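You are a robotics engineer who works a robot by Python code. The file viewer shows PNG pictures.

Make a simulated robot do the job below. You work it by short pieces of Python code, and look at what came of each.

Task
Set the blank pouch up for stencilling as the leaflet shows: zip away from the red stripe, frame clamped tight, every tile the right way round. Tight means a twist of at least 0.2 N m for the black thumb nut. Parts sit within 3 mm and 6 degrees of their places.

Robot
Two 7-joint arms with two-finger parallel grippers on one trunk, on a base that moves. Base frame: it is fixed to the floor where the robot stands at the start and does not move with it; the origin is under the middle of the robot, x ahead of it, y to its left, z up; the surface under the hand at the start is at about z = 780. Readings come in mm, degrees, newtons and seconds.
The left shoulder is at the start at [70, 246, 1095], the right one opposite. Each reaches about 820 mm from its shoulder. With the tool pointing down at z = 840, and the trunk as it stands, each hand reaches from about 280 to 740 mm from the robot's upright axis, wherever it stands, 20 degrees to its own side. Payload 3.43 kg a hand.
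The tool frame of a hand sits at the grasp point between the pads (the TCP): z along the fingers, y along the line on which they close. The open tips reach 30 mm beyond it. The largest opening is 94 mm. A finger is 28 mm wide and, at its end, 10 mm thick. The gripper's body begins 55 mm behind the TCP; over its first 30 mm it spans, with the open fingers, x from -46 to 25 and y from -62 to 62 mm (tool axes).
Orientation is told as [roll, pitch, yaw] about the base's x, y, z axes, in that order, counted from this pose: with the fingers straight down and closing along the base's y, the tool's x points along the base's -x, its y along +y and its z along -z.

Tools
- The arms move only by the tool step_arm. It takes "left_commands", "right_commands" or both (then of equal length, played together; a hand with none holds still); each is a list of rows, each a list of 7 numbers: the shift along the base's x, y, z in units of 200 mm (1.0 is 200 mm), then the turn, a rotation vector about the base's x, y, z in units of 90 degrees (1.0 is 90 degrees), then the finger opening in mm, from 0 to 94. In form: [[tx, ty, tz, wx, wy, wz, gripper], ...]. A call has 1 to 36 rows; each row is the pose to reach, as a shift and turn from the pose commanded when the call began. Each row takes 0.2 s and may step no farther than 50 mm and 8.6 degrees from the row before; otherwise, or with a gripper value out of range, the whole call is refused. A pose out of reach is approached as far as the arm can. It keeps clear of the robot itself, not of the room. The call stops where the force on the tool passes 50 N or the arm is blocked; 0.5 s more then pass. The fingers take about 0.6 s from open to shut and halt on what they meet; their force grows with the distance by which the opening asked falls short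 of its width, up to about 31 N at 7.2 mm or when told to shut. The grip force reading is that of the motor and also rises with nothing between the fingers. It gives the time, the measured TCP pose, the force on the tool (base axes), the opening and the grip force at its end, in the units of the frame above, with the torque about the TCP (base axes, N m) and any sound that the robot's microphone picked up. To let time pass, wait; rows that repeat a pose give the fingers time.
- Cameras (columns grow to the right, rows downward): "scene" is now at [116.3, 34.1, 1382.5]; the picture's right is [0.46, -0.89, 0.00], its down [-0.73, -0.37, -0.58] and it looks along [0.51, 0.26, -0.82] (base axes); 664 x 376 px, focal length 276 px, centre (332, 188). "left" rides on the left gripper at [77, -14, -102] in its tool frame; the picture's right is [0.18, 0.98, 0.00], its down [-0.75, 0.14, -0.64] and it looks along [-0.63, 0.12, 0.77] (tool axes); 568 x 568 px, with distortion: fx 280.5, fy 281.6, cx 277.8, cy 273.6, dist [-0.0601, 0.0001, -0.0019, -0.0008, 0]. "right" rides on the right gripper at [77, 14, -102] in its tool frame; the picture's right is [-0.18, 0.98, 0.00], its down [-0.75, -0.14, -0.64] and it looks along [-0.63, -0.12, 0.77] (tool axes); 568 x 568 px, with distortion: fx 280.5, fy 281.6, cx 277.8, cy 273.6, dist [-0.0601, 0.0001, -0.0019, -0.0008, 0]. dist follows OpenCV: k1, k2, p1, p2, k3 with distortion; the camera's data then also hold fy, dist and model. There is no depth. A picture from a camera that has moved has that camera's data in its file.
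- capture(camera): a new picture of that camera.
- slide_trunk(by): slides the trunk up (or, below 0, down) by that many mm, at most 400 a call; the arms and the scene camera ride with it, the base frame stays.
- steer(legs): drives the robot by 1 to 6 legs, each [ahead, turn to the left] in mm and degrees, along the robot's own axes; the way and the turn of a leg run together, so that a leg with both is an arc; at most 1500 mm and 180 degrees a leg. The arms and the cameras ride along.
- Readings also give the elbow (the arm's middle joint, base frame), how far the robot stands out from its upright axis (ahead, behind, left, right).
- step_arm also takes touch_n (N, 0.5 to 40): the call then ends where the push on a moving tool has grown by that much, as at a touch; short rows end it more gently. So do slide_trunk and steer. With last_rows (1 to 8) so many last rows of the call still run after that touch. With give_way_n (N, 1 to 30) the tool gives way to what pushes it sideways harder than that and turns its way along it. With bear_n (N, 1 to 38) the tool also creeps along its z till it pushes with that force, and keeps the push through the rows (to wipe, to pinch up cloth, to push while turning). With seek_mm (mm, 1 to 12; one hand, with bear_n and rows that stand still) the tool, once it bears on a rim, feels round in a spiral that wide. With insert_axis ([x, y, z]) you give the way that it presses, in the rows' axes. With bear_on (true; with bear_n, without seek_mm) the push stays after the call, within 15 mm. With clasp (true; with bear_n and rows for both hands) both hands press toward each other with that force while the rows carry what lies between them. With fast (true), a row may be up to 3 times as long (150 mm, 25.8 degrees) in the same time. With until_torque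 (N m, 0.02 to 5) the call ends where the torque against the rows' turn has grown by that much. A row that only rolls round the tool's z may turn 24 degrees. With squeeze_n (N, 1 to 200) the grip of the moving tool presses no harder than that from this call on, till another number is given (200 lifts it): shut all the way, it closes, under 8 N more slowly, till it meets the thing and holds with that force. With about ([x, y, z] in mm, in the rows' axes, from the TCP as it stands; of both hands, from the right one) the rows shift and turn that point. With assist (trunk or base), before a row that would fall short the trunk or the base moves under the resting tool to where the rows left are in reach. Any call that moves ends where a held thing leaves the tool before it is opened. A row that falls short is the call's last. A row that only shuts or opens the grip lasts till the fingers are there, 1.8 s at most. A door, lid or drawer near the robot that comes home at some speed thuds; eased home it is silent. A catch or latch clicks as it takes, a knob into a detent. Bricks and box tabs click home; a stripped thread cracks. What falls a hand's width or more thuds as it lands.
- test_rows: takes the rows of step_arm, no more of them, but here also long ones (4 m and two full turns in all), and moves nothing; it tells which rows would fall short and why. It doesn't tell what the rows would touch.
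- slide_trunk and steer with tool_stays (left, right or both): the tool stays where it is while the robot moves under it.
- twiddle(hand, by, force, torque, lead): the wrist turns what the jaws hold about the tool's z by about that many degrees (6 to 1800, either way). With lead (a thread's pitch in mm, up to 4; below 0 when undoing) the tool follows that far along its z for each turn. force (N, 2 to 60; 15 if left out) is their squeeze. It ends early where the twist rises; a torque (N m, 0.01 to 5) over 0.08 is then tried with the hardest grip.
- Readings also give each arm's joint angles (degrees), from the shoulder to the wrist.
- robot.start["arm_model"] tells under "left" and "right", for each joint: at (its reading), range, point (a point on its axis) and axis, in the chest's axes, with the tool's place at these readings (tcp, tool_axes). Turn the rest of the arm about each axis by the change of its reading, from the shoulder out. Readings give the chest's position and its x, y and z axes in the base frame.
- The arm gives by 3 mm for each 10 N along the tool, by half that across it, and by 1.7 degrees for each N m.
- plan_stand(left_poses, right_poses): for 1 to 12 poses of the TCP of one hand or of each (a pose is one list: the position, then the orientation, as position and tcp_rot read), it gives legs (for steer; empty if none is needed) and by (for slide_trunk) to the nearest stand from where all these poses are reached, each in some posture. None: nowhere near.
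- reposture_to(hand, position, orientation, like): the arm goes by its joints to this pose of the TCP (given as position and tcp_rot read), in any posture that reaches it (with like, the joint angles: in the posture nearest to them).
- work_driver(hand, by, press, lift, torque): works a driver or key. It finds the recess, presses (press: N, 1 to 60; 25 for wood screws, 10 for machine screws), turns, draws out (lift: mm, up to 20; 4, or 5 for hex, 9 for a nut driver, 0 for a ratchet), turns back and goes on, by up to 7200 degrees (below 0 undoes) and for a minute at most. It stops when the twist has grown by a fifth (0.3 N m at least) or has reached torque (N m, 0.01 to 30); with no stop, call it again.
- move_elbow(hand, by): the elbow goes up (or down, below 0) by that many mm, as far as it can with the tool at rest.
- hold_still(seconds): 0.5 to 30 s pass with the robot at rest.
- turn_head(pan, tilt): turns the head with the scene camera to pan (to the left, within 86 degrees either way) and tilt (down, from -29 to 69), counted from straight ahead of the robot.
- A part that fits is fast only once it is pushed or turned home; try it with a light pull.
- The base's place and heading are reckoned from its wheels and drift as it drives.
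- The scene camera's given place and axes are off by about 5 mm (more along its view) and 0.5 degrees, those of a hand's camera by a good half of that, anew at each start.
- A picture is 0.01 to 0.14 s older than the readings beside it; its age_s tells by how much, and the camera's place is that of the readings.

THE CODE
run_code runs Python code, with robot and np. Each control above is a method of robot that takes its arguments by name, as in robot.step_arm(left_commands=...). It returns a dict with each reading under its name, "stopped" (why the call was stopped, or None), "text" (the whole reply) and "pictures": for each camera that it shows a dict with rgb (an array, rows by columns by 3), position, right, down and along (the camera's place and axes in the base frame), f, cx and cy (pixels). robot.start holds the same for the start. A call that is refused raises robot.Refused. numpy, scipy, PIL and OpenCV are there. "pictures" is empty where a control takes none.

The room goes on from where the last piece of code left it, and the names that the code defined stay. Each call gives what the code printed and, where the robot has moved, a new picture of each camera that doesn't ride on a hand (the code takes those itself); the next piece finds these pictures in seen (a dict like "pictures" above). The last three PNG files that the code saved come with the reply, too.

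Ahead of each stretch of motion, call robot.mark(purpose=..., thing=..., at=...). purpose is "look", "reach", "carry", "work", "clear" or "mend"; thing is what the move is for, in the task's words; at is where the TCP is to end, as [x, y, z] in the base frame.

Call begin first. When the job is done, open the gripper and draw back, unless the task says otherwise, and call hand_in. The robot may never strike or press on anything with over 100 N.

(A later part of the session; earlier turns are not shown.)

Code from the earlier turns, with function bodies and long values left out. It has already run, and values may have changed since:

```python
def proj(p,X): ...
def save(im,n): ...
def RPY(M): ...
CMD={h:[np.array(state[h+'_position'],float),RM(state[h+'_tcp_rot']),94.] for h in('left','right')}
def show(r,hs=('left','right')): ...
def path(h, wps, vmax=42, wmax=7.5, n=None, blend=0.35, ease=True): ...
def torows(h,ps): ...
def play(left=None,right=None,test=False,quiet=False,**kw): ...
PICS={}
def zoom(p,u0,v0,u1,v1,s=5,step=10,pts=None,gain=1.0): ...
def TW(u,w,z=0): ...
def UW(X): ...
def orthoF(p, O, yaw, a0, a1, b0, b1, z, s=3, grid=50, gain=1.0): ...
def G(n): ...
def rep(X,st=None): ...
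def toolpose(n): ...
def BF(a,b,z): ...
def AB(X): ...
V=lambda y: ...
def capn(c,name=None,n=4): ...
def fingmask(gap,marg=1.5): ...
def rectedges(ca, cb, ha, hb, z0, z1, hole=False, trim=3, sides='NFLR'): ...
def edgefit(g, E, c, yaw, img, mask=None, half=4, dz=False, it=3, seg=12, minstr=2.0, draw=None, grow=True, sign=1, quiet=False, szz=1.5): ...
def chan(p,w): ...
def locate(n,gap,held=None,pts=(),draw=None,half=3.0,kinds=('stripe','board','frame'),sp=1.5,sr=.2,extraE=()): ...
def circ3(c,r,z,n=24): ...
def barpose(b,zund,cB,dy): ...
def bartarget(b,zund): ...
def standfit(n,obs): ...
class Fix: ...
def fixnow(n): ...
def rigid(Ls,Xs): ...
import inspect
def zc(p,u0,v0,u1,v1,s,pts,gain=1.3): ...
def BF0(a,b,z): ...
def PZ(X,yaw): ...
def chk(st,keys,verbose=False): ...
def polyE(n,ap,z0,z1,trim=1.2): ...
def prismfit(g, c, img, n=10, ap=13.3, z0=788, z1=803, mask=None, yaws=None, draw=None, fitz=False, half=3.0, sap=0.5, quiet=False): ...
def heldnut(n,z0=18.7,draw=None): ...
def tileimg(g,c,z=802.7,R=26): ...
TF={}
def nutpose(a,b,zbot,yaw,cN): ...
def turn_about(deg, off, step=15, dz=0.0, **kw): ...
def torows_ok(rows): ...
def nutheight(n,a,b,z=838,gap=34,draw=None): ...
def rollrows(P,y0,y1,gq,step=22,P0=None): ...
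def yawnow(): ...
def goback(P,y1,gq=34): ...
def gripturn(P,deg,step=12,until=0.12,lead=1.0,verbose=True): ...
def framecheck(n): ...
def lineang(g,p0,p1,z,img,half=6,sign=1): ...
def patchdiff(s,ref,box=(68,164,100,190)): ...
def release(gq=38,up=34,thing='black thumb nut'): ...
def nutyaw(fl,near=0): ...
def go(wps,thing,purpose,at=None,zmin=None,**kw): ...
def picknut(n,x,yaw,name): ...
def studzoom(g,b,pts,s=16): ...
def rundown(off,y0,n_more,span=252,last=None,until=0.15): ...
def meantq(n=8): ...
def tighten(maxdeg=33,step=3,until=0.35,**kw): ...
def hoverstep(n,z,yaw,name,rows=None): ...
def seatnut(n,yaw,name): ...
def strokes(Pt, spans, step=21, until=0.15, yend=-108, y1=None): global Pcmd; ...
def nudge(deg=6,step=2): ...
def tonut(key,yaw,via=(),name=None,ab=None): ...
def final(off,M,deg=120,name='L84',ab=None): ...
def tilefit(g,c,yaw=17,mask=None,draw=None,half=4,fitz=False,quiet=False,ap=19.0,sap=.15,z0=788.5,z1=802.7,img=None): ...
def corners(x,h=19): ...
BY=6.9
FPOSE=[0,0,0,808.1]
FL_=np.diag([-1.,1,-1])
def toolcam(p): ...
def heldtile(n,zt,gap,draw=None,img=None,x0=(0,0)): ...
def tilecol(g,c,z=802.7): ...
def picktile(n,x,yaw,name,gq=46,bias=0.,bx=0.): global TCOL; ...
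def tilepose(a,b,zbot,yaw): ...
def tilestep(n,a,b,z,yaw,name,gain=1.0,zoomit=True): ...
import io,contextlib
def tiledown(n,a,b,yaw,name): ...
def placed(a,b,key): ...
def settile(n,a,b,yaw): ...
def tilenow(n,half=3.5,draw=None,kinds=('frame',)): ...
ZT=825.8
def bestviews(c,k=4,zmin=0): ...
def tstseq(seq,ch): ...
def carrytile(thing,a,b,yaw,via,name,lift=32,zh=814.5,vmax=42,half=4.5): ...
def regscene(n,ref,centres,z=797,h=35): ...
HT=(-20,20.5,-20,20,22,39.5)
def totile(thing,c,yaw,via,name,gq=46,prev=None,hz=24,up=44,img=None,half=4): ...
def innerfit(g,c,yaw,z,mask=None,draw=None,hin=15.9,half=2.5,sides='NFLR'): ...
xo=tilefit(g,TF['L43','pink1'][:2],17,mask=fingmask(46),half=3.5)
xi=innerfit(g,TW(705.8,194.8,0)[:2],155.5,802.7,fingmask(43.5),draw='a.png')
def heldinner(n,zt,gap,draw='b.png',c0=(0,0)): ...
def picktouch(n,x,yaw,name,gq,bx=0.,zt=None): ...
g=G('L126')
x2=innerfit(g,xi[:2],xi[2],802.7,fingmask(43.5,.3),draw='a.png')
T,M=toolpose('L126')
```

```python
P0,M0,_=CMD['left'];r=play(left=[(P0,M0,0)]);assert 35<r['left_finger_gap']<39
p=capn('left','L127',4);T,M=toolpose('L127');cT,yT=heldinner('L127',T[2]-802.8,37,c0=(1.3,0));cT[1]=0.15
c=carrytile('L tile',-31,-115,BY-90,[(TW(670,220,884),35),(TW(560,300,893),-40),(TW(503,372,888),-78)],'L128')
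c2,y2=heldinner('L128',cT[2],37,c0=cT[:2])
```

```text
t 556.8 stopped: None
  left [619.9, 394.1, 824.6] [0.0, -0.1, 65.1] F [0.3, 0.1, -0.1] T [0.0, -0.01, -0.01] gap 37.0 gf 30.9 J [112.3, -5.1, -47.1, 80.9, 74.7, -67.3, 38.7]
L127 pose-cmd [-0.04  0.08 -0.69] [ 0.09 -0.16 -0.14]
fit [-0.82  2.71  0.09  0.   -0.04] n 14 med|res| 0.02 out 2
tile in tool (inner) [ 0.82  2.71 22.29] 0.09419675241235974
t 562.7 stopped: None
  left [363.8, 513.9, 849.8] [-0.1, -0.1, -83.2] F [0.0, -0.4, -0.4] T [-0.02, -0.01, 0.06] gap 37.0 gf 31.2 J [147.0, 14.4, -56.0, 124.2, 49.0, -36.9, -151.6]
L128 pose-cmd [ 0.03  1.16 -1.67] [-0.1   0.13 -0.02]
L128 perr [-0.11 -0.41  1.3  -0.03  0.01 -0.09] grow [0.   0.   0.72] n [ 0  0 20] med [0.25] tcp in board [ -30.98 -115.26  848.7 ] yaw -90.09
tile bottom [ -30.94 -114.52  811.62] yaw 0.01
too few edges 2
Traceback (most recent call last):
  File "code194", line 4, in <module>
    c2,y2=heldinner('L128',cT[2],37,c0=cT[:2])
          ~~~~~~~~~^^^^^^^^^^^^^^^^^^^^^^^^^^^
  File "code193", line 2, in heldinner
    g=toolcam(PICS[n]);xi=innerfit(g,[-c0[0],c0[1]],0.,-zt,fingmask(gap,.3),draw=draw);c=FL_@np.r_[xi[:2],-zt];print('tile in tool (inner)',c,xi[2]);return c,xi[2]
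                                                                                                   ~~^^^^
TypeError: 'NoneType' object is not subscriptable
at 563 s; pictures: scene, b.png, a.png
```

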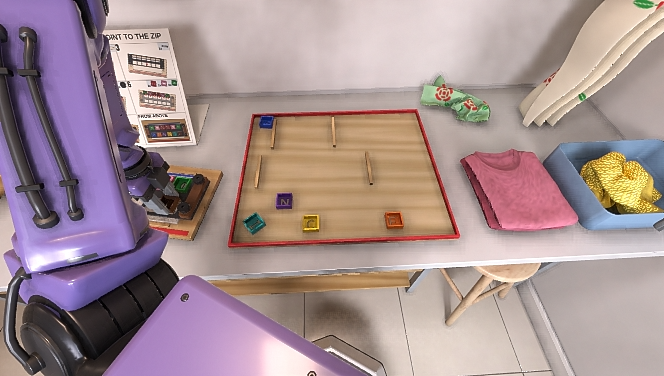

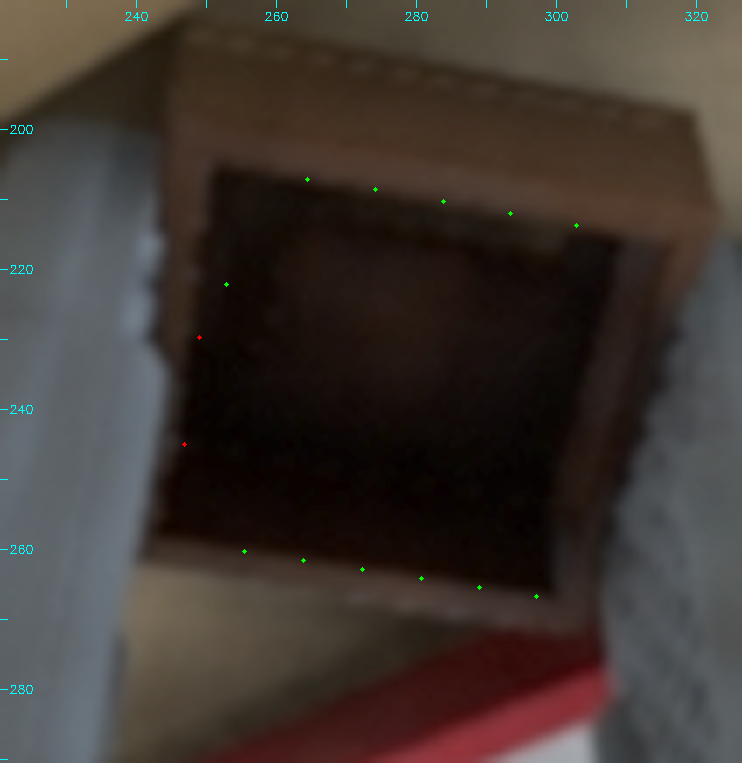

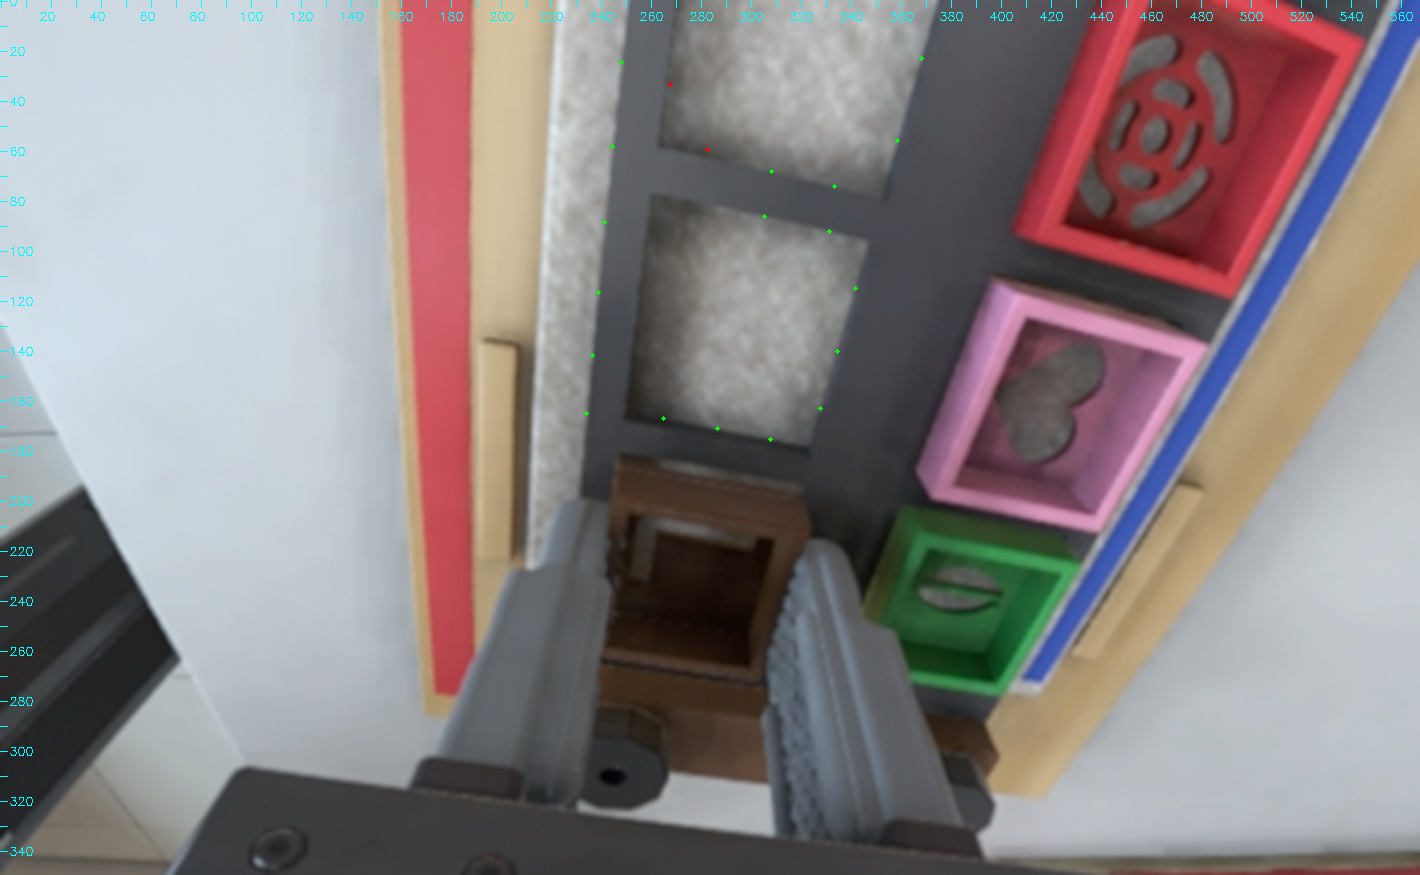

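```python
MK=None
for n in('L96','L101','L106','L115','L121'):
    g=G(n);im=chan(g,[1,-1,0]);b0=AB(toolpose(n)[0])[1];MK=fingmask(37)
    lo,hi=max(b0-40,-170),min(b0+90,170)
    print(n,lineang(g,BF(-95.5,lo,0),BF(-95.5,hi,0),797.4,im,sign=-1,half=3),lineang(g,BF(-83.74,lo,0),BF(-83.74,hi,0),797.4,im,sign=1,half=3))
g=G('L128');s_=np.linspace(-20,20,21);pts=[proj(g,BF(-31+u,-115+v,FPOSE[3])) for t in s_ for u,v in((t,20),(20,t),(-20,t))]
save(zc(g,225,165,340,245,9,pts),'b.png')
```

```text
L96 (np.float64(0.17), np.float64(-0.3), 30, np.float64(0.04)) (np.float64(0.06), np.float64(-0.28), 31, np.float64(0.04))
L101 (np.float64(0.12), np.float64(-0.09), 30, np.float64(0.05)) (np.float64(0.06), np.float64(-0.14), 30, np.float64(0.03))
L106 (np.float64(0.0), np.float64(0.0), 30, np.float64(0.1)) (np.float64(0.16), np.float64(-0.01), 30, np.float64(0.06))
L115 (np.float64(0.2), np.float64(0.11), 30, np.float64(0.06)) (np.float64(0.2), np.float64(0.13), 30, np.float64(0.04))
L121 (np.float64(0.13), np.float64(0.31), 24, np.float64(0.04)) (np.float64(-0.12), np.float64(0.33), 24, np.float64(0.05))
at 563 s; pictures: b.png
```

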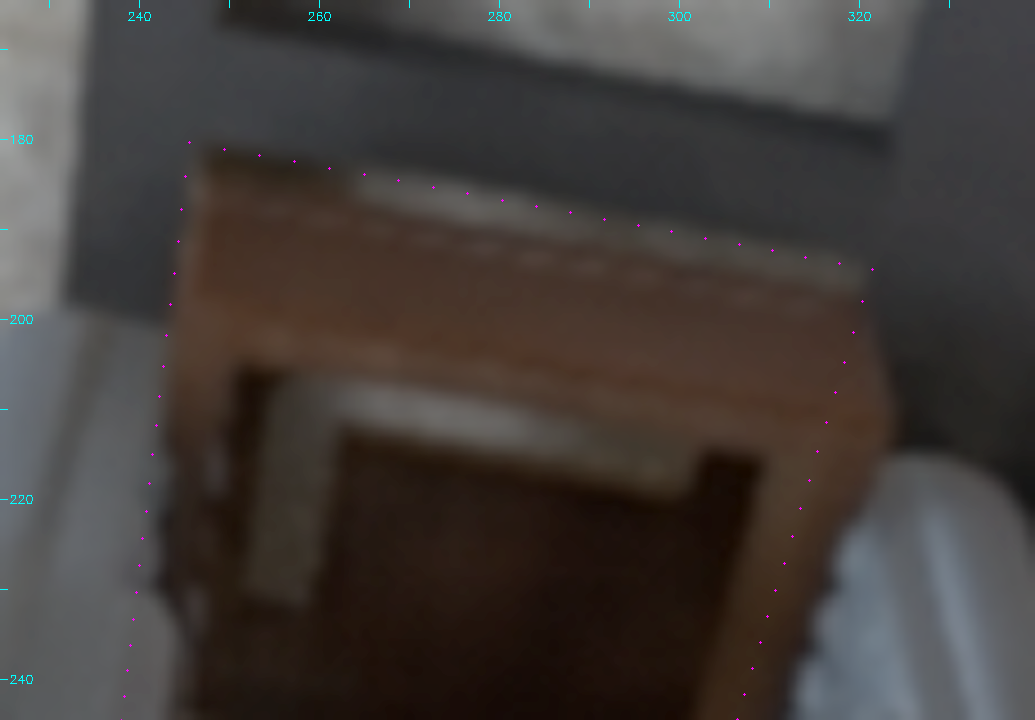

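```python
def tilenow(n,half=3.5,draw=None,kinds=('frame','stripe')):
    T,M=locate(n,37.2,held=HT,kinds=kinds,half=half,sp=1.5,sr=.22,draw=draw);c=AB(T+M@[cT[0],cT[1],cT[2]+14.8]);print('tile bottom',c,'yaw',round((RPY(M)[2]+yT-BY+45)%90-45,2));return c
src=inspect.getsource(tiledown).replace("heldtile(name,cT[2],37.2);","");exec(src)
c=tilenow('L128')
c=settile('L128',-31,-114.8,BY-90)
```

```text
L128 perr [-0.05  0.08  0.5  -0.01 -0.11 -0.1 ] grow [0.01 0.   0.79] n [21  0 20] med [0.08, 0.28] tcp in board [ -31.22 -115.11  849.6 ] yaw -90.16
tile bottom [ -31.25 -114.37  812.51] yaw -0.07
[ 0.11 -0.42 -2.51]
t 563.6 stopped: None
  left [364.5, 512.6, 847.9] [0.4, 0.0, -83.1] F [-0.1, 0.7, 0.1] T [-0.03, 0.02, 0.0] gap 37.0 gf 31.0 J [147.5, 14.6, -55.9, 124.7, 49.1, -35.8, -152.4]
L129 pose-cmd [ 0.12  0.44 -0.72] [-0.09 -0.1  -0.01]
L129 perr [-0.59  0.22  0.35  0.01 -0.16 -0.11] grow [0.02 0.   0.71] n [21  0 18] med [0.1, 0.42] tcp in board [ -31.8  -116.37  848.22] yaw -90.11
tile bottom [ -31.53 -115.57  811.13] yaw -0.01
[0.55 0.83 0.  ]
t 565.6 stopped: stopped in row 6 (left hand): the force on the tool changed by as much as was asked; the commanded pose now lies on the row's line, as far along as the tool got
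  left [363.0, 513.0, 840.7] [0.4, 0.0, -83.1] F [-0.6, 0.7, 0.0] T [0.02, -0.01, -0.02] gap 37.0 gf 30.9 J [147.1, 16.0, -55.2, 124.5, 48.9, -34.2, -153.2]
L130 pose-cmd [-0.48 -0.01 -0.15] [ 0.03  0.01 -0.04]
L130 perr [-0.39  0.21  0.97 -0.01 -0.13 -0.1 ] grow [0.04 0.   0.69] n [21  0 17] med [0.06, 0.26] tcp in board [ -32.26 -116.45  839.97] yaw -90.1
tile bottom [ -31.96 -115.65  802.89] yaw -0.01
last picture 130 SEATED
at 566 s; pictures: scene, b.png
```

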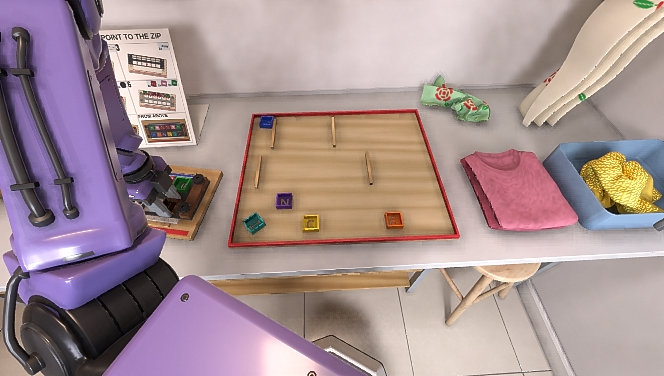

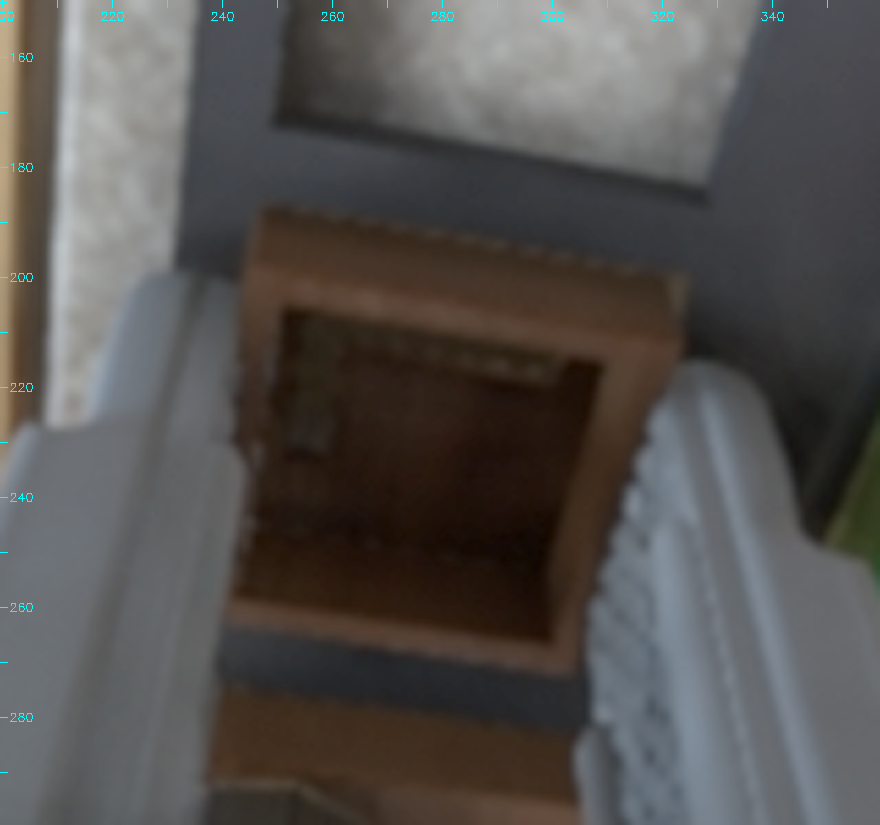

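```python
placed(-31,-115,'L')
x=totile('I tile',TW(449.7,181.9,0),-123.5,[(TW(485,265,885),-105)],'L131',prev='L tile',hz=20,up=46)
g=G('L131');xi=innerfit(g,x[:2],x[2],802.7,fingmask(46))
```

```text
t 568.4 stopped: None
  left [377.8, 306.8, 845.5] [-0.3, 0.1, -123.4] F [0.5, -0.5, 0.7] T [0.02, 0.01, 0.02] gap 46.1 gf 0.2 J [155.6, -2.2, -20.7, 142.2, 38.5, -21.5, -155.7]
L131 pose-cmd [-0.18  0.3  -0.79] [0.25 0.21 0.08]
prism [376.46 304.45 -33.71  19.18   0.    -0.45] n 181 med px 0.21
tile at [449.03 181.08  -0.  ]
fit [376.35 304.16 -33.96   0.    -0.08] n 23 med|res| 0.09 out 0
at 568 s; pictures: scene, b.png, a.png
```

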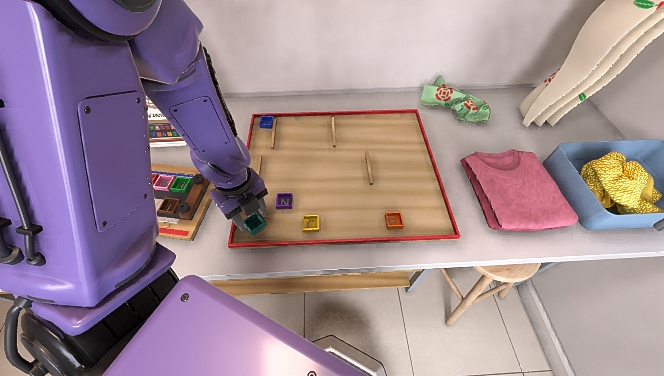

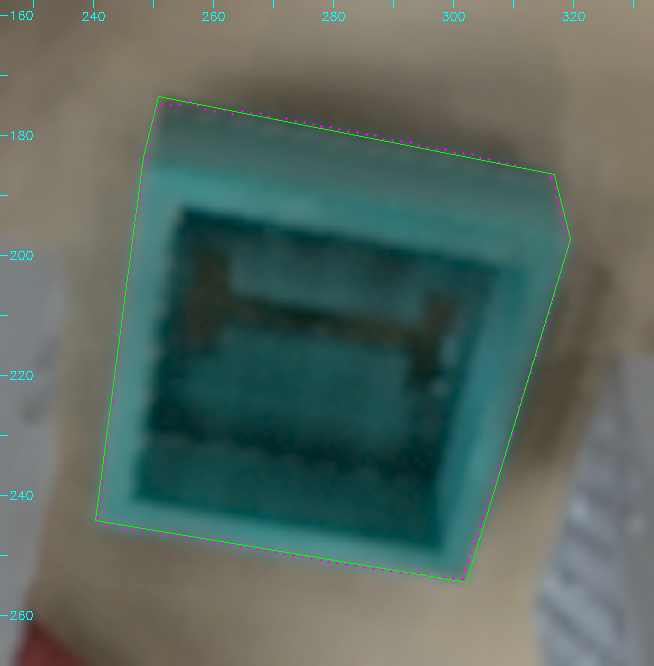

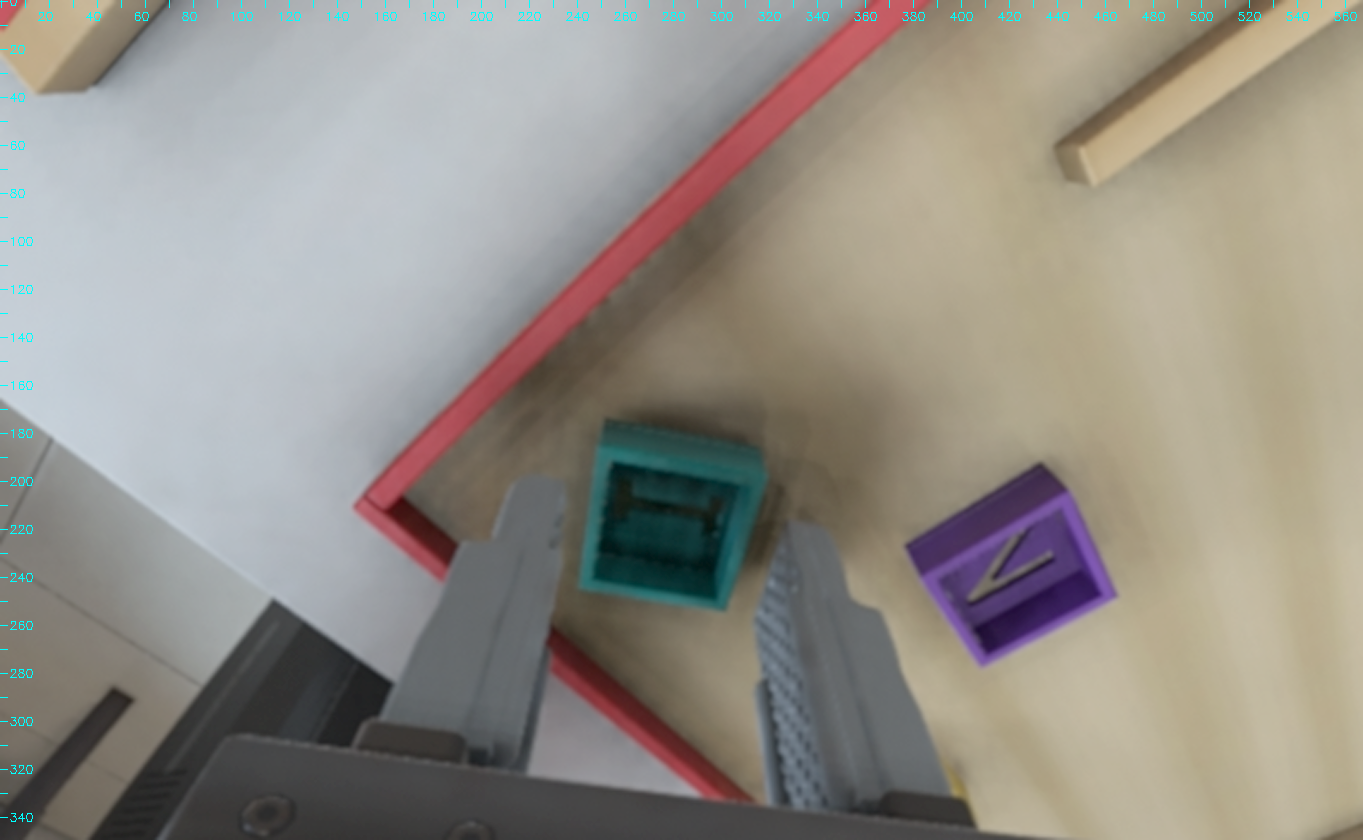

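```python
cT,yT=picktile('L131',x,x[2]-90,'L132',gq=46);cT[1]=0.15
c=carrytile('I tile',-31,-69,BY-90,[(TW(478,230,884),-112),(TW(495,320,893),-96),(TW(504,410,888),-85)],'L133',lift=28)
c2,y2=heldtile('L133',cT[2],37,draw='b.png')
```

```text
[ -0.23  -1.28 -19.21]
t 569.8 stopped: None
  left [378.5, 305.3, 825.9] [-0.4, 0.1, -123.8] F [-1.7, 0.3, -0.8] T [-0.02, -0.02, 0.0] gap 46.1 gf 0.1 J [153.0, 3.5, -19.1, 141.1, 27.4, -15.5, -149.4]
t 570.8 stopped: None
  left [378.7, 305.1, 825.9] [0.0, -0.2, -124.0] F [0.1, -0.7, 0.2] T [0.02, 0.05, -0.05] gap 36.8 gf 31.5 J [153.2, 4.1, -19.3, 141.1, 27.2, -15.4, -149.7]
L132 pose-cmd [ 1.45  0.77 -0.25] [ 0.1   0.26 -0.2 ]
tile in tool [ 0.12  0.3  23.54] yaw -0.64 ap 19.19
t 574.2 stopped: None
  left [358.1, 559.2, 851.7] [-0.3, 0.0, -82.7] F [-0.3, 0.2, 0.3] T [-0.02, -0.01, 0.02] gap 36.8 gf 31.2 J [153.5, 23.6, -59.7, 117.5, 32.1, -36.6, -142.5]
L133 pose-cmd [ 0.34 -0.29 -0.72] [-0.03  0.24 -0.18]
L133 perr [-0.55  0.18 -0.1  -0.04 -0.14 -0.08] grow [0.01 0.   0.62] n [21  0 22] med [0.07, 0.49] tcp in board [-31.66 -69.74 852.37] yaw -89.61
tile bottom [-31.77 -69.67 814.03] yaw -0.25
tile in tool [ 0.14  0.04 23.54] yaw -1.03 ap 19.23
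at 574 s; pictures: scene, a.png, b.png
```

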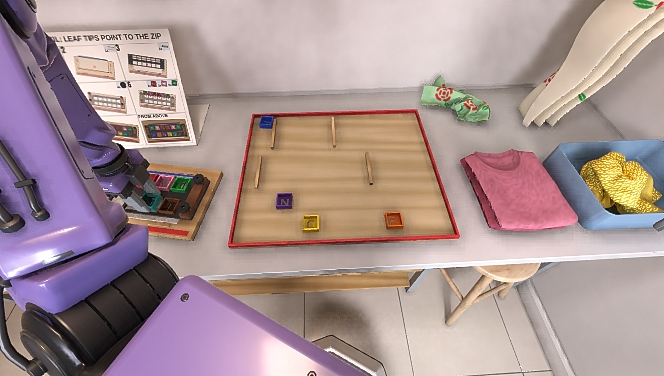

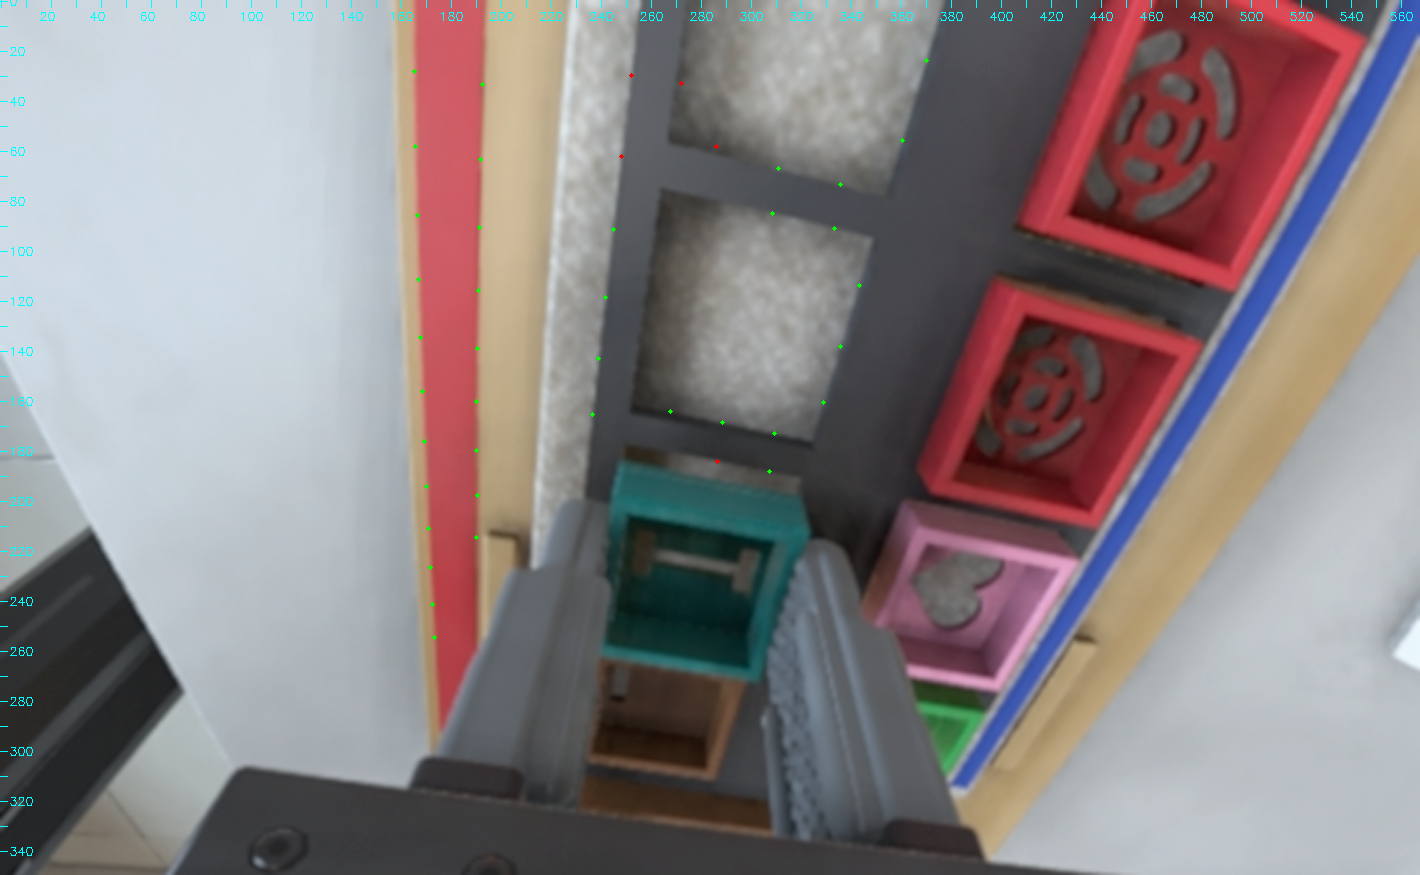

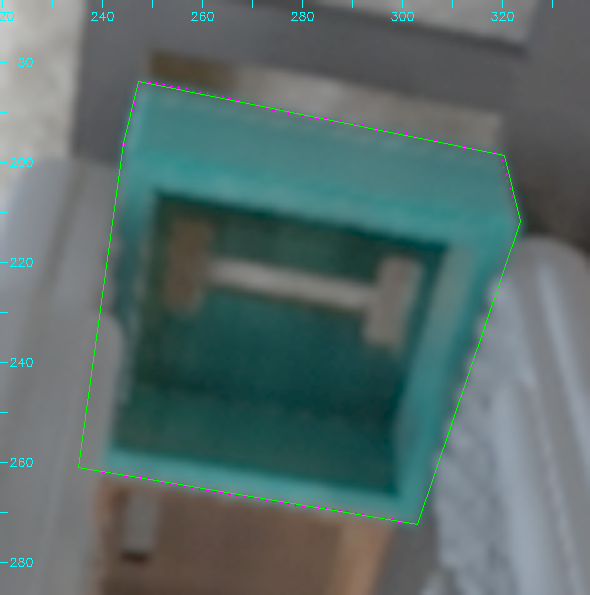

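```python
yT=-0.8
c=settile('L133',-31.1,-69,BY-90)
```

```text
[ 0.29  0.57 -4.03]
t 575.3 stopped: None
  left [357.5, 560.5, 848.4] [0.3, 0.1, -82.2] F [0.1, 0.8, -1.0] T [0.02, -0.01, -0.01] gap 36.8 gf 30.4 J [153.6, 24.5, -59.7, 117.5, 32.0, -35.4, -143.1]
L134 pose-cmd [-0.5   0.79 -0.83] [ 0.02  0.16 -0.16]
L134 perr [-0.34 -0.11  0.88 -0.02 -0.14 -0.1 ] grow [0.02 0.   0.69] n [21  0 18] med [0.07, 0.28] tcp in board [-31.74 -68.37 847.27] yaw -89.17
tile bottom [-31.54 -68.21 808.93] yaw 0.03
[ 0.58 -0.69  0.  ]
t 577.1 stopped: stopped in row 6 (left hand): the force on the tool changed by as much as was asked; the commanded pose now lies on the row's line, as far along as the tool got
  left [357.8, 559.5, 840.7] [0.3, 0.0, -82.2] F [-0.1, 0.0, 1.4] T [-0.03, 0.0, -0.01] gap 36.8 gf 31.3 J [153.0, 25.4, -58.9, 117.2, 31.8, -34.4, -143.1]
L135 pose-cmd [ 0.24 -0.13  0.4 ] [ 0.03  0.06 -0.02]
L135 perr [-0.18  0.22  0.81 -0.03 -0.13 -0.11] grow [0.02 0.   0.78] n [21  0 20] med [0.07, 0.31] tcp in board [-30.87 -69.76 840.67] yaw -89.16
tile bottom [-30.67 -69.65 802.33] yaw 0.04
last picture 135 SEATED
at 577 s; pictures: scene, b.png
```

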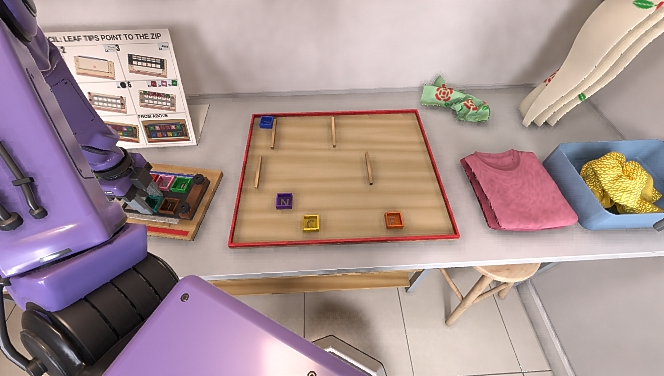

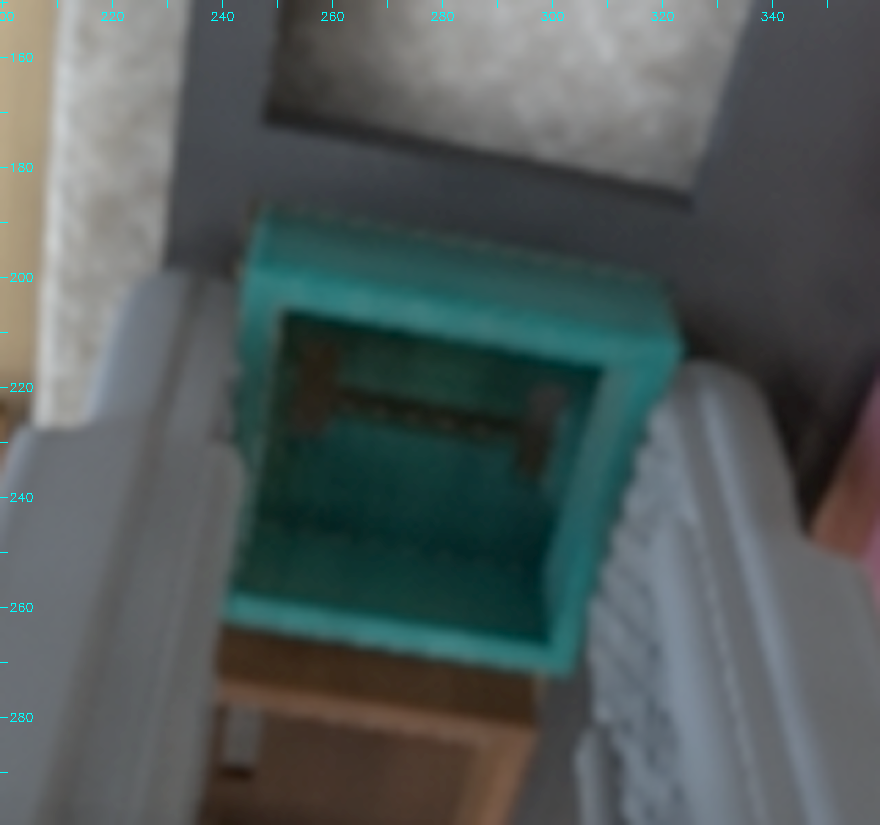

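```python
import inspect
print(CMD['left'][0],RPY(CMD['left'][1]),CMD['left'][2])
print(TW(443.5,48,0),TW(509.6,114.3,0),TW(444,-150,0),TW(803,184.5,0))
print(list(PICS)[-12:])
save(PICS['L135']['rgb'],'a.png');save(seen['scene']['rgb'],'b.png')
```

```text
[357.8 559.5 840.7] [  0.3   0.  -82.2] 0
[410.09 175.57   0.  ] [453.91 258.3    0.  ] [468.46 -13.63   0.  ] [713.97 411.21   0.  ]
['L124', 'L125', 'L126', 'L127', 'L128', 'L129', 'L130', 'L131', 'L132', 'L133', 'L134', 'L135']
at 577 s; pictures: a.png, b.png
```

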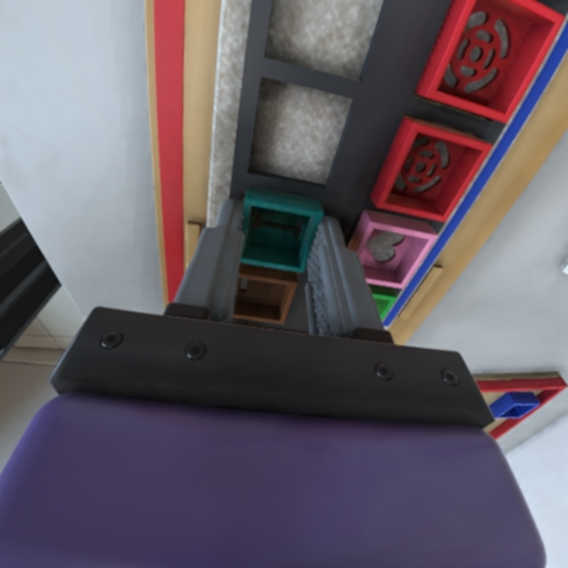

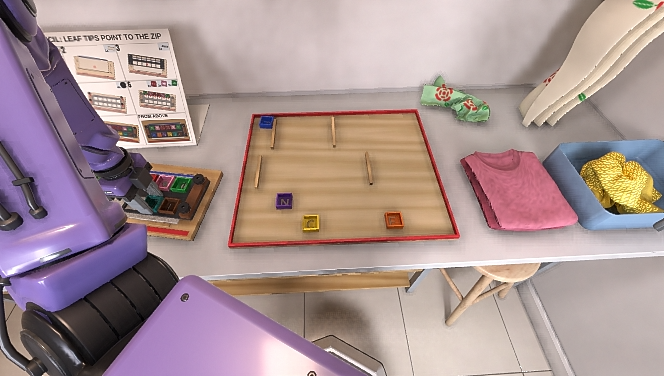

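```python
placed(-31,-69,'I')
print(UW(CMD['left'][0]))
x=totile('C tile',TW(443.5,48,0),-73,[(TW(500,370,893),-80),(TW(495,200,890),-77)],'L136',prev='I tile',gq=46,up=46)
print(x)
```

```text
[505.75 430.44 840.7 ]
t 580.7 stopped: None
  left [411.4, 177.0, 850.9] [-0.1, -0.1, -73.0] F [0.0, 0.2, 0.7] T [-0.01, 0.03, -0.02] gap 46.0 gf 0.0 J [155.2, -12.7, 2.1, 132.9, 34.3, -27.6, -71.8]
L136 pose-cmd [1.72 0.48 1.25] [-0.04  0.07  0.02]
prism [409.63 175.06  16.83  19.23   0.    -0.45] n 152 med px 0.11
tile at [442.91  47.65   0.  ]
[409.63 175.06  16.83  19.23   0.    -0.45]
at 581 s; pictures: scene, b.png, a.png
```

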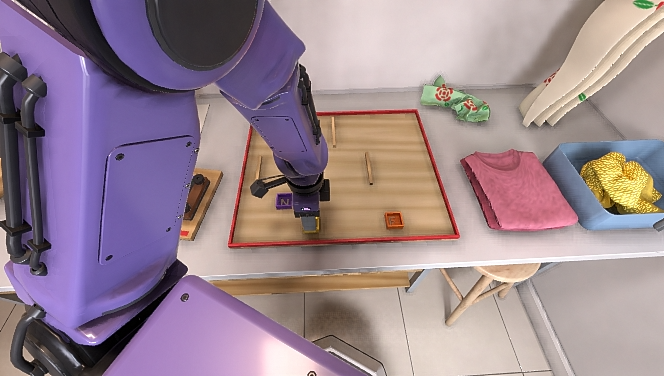

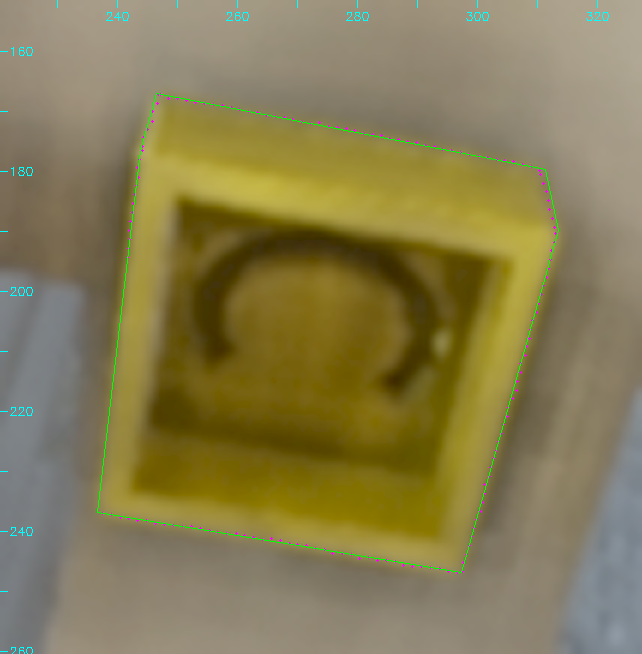

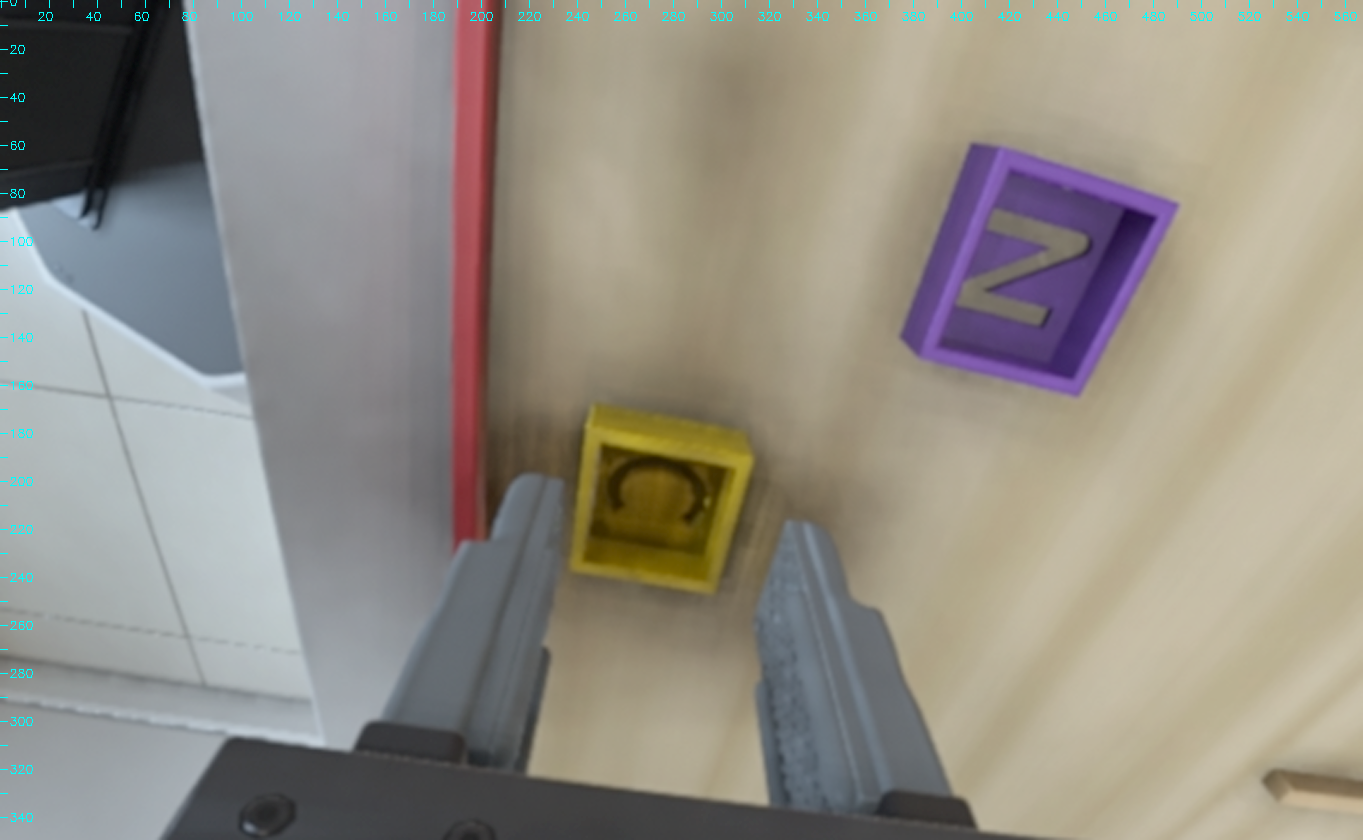

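```python
cT,yT=picktile('L136',x,x[2]-90,'L137',gq=46);print(cT,yT);cT[1]=0.15
```

```text
[ -2.18  -0.99 -25.25]
t 582.3 stopped: None
  left [409.0, 173.8, 824.9] [-0.1, -0.2, -73.1] F [0.1, -0.4, 0.5] T [0.01, -0.01, 0.01] gap 46.0 gf 0.1 J [150.0, -11.7, 2.7, 132.2, 33.6, -22.1, -73.7]
t 583.2 stopped: None
  left [409.0, 173.5, 824.6] [-0.1, -0.2, -73.1] F [0.3, -0.2, 0.1] T [0.02, -0.04, 0.0] gap 36.8 gf 31.1 J [150.0, -11.7, 2.7, 132.1, 33.6, -22.1, -73.7]
L137 pose-cmd [ 1.86 -1.31  0.35] [-0.16  0.14  0.1 ]
tile in tool [ 1.82  0.08 22.1 ] yaw -0.18 ap 19.01
[ 1.82  0.08 22.1 ] -0.18108739899776077
at 583 s; pictures: scene, b.png
```

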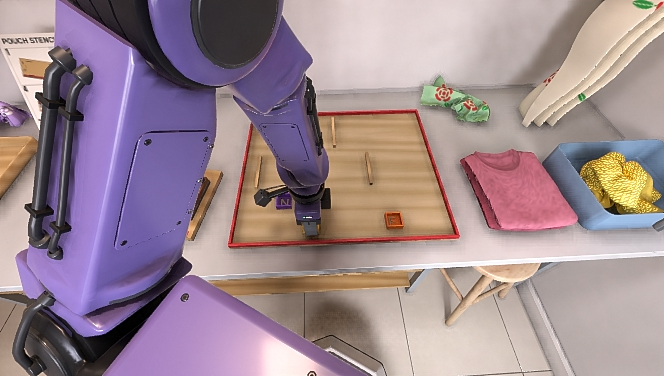

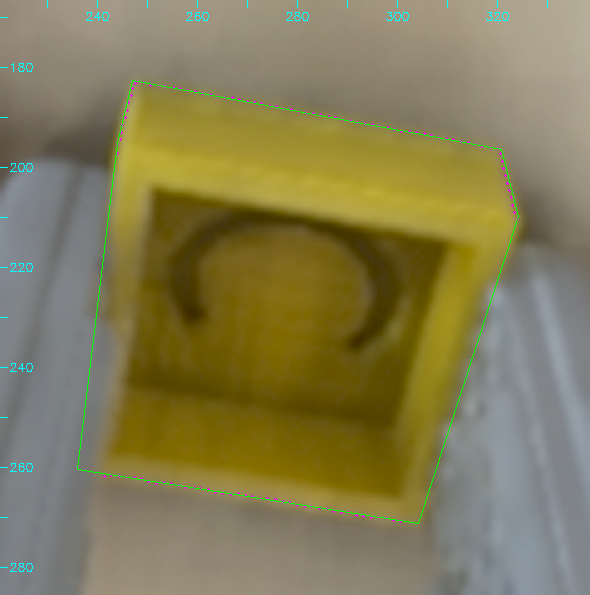

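```python
print(UW(BF(-31,-23,0)),HT)
c=carrytile('C tile',-31,-23,BY-90,[(TW(470,100,884),-75),(TW(500,280,893),-79),(BF(-31,-33,888),-82)],'L138')
```

```text
[513.4  474.99   0.  ] (-20, 20.5, -20, 20, 22, 39.5)
t 587.6 stopped: None
  left [353.4, 602.2, 852.0] [-0.3, 0.2, -83.1] F [-0.5, 0.2, -0.1] T [0.01, 0.0, -0.01] gap 36.8 gf 31.2 J [156.7, 30.5, -63.0, 109.9, 24.2, -39.4, -139.2]
L138 pose-cmd [ 0.99 -0.25  0.94] [ 0.19  0.29 -0.18]
L138 perr [-0.22 -0.35  0.15 -0.01 -0.09 -0.06] grow [0.02 0.   0.59] n [21  0 20] med [0.05, 0.56] tcp in board [-30.65 -25.1  852.02] yaw -90.06
tile bottom [-30.74 -23.16 815.12] yaw -0.24
at 588 s; pictures: scene, a.png
```

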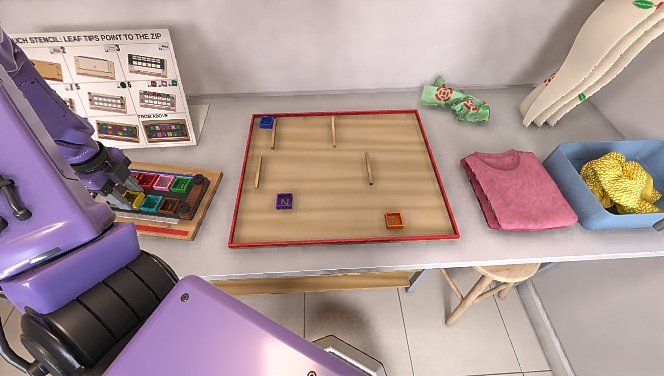

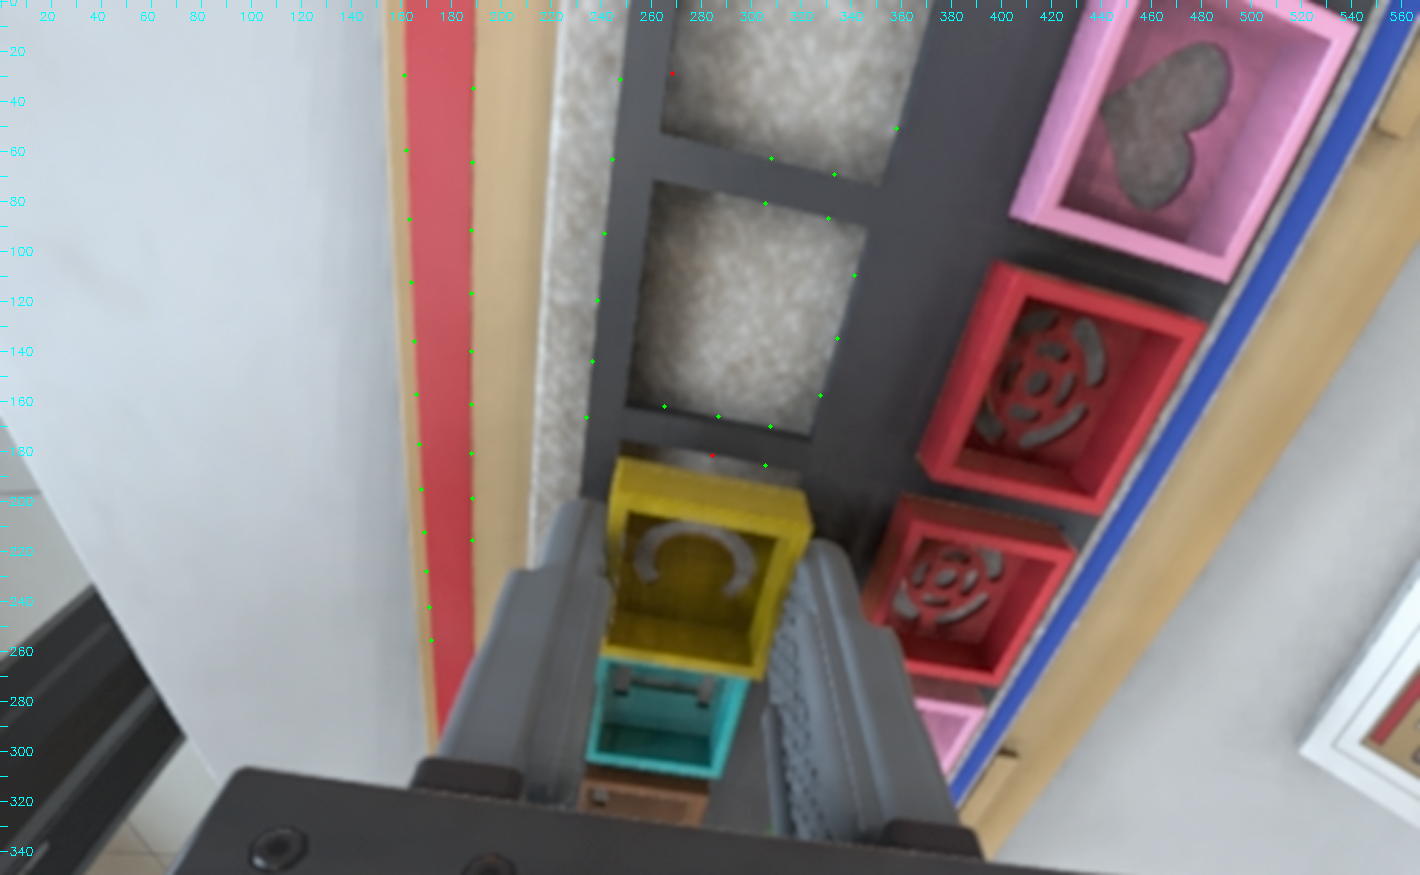

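```python
c=settile('L138',-31,-23,BY-90)
```

```text
[-0.45  0.19 -5.12]
t 588.5 stopped: None
  left [353.8, 602.7, 847.2] [0.3, -0.1, -82.7] F [-0.3, -0.8, -0.4] T [0.01, 0.0, -0.01] gap 36.8 gf 31.2 J [156.9, 31.5, -63.0, 109.9, 24.1, -38.4, -139.6]
L139 pose-cmd [ 1.29 -0.05  0.57] [0.13 0.16 0.02]
L139 perr [-0.48 -0.15  0.51 -0.01 -0.13 -0.09] grow [-0.01  0.    0.73] n [21  0 18] med [0.06, 0.38] tcp in board [-31.02 -25.14 846.39] yaw -89.62
tile bottom [-30.83 -23.38 809.48] yaw 0.2
[-0.17  0.3  -0.  ]
t 590.3 stopped: stopped in row 5 (left hand): the force on the tool changed by as much as was asked; the commanded pose now lies on the row's line, as far along as the tool got
  left [351.7, 603.0, 838.8] [0.3, 0.0, -82.7] F [-0.4, 0.1, -0.1] T [-0.03, 0.0, 0.0] gap 36.8 gf 31.2 J [156.5, 32.5, -62.6, 109.8, 23.7, -37.3, -140.0]
L140 pose-cmd [-0.01  0.3   0.9 ] [-0.02  0.06 -0.01]
L140 perr [-0.14  0.03  0.8  -0.02 -0.15 -0.07] grow [0.03 0.   0.68] n [21  0 17] med [0.08, 0.42] tcp in board [-31.92 -25.22 839.13] yaw -89.7
tile bottom [-31.73 -23.44 802.23] yaw 0.12
last picture 140 SEATED
at 590 s; pictures: scene, b.png
```

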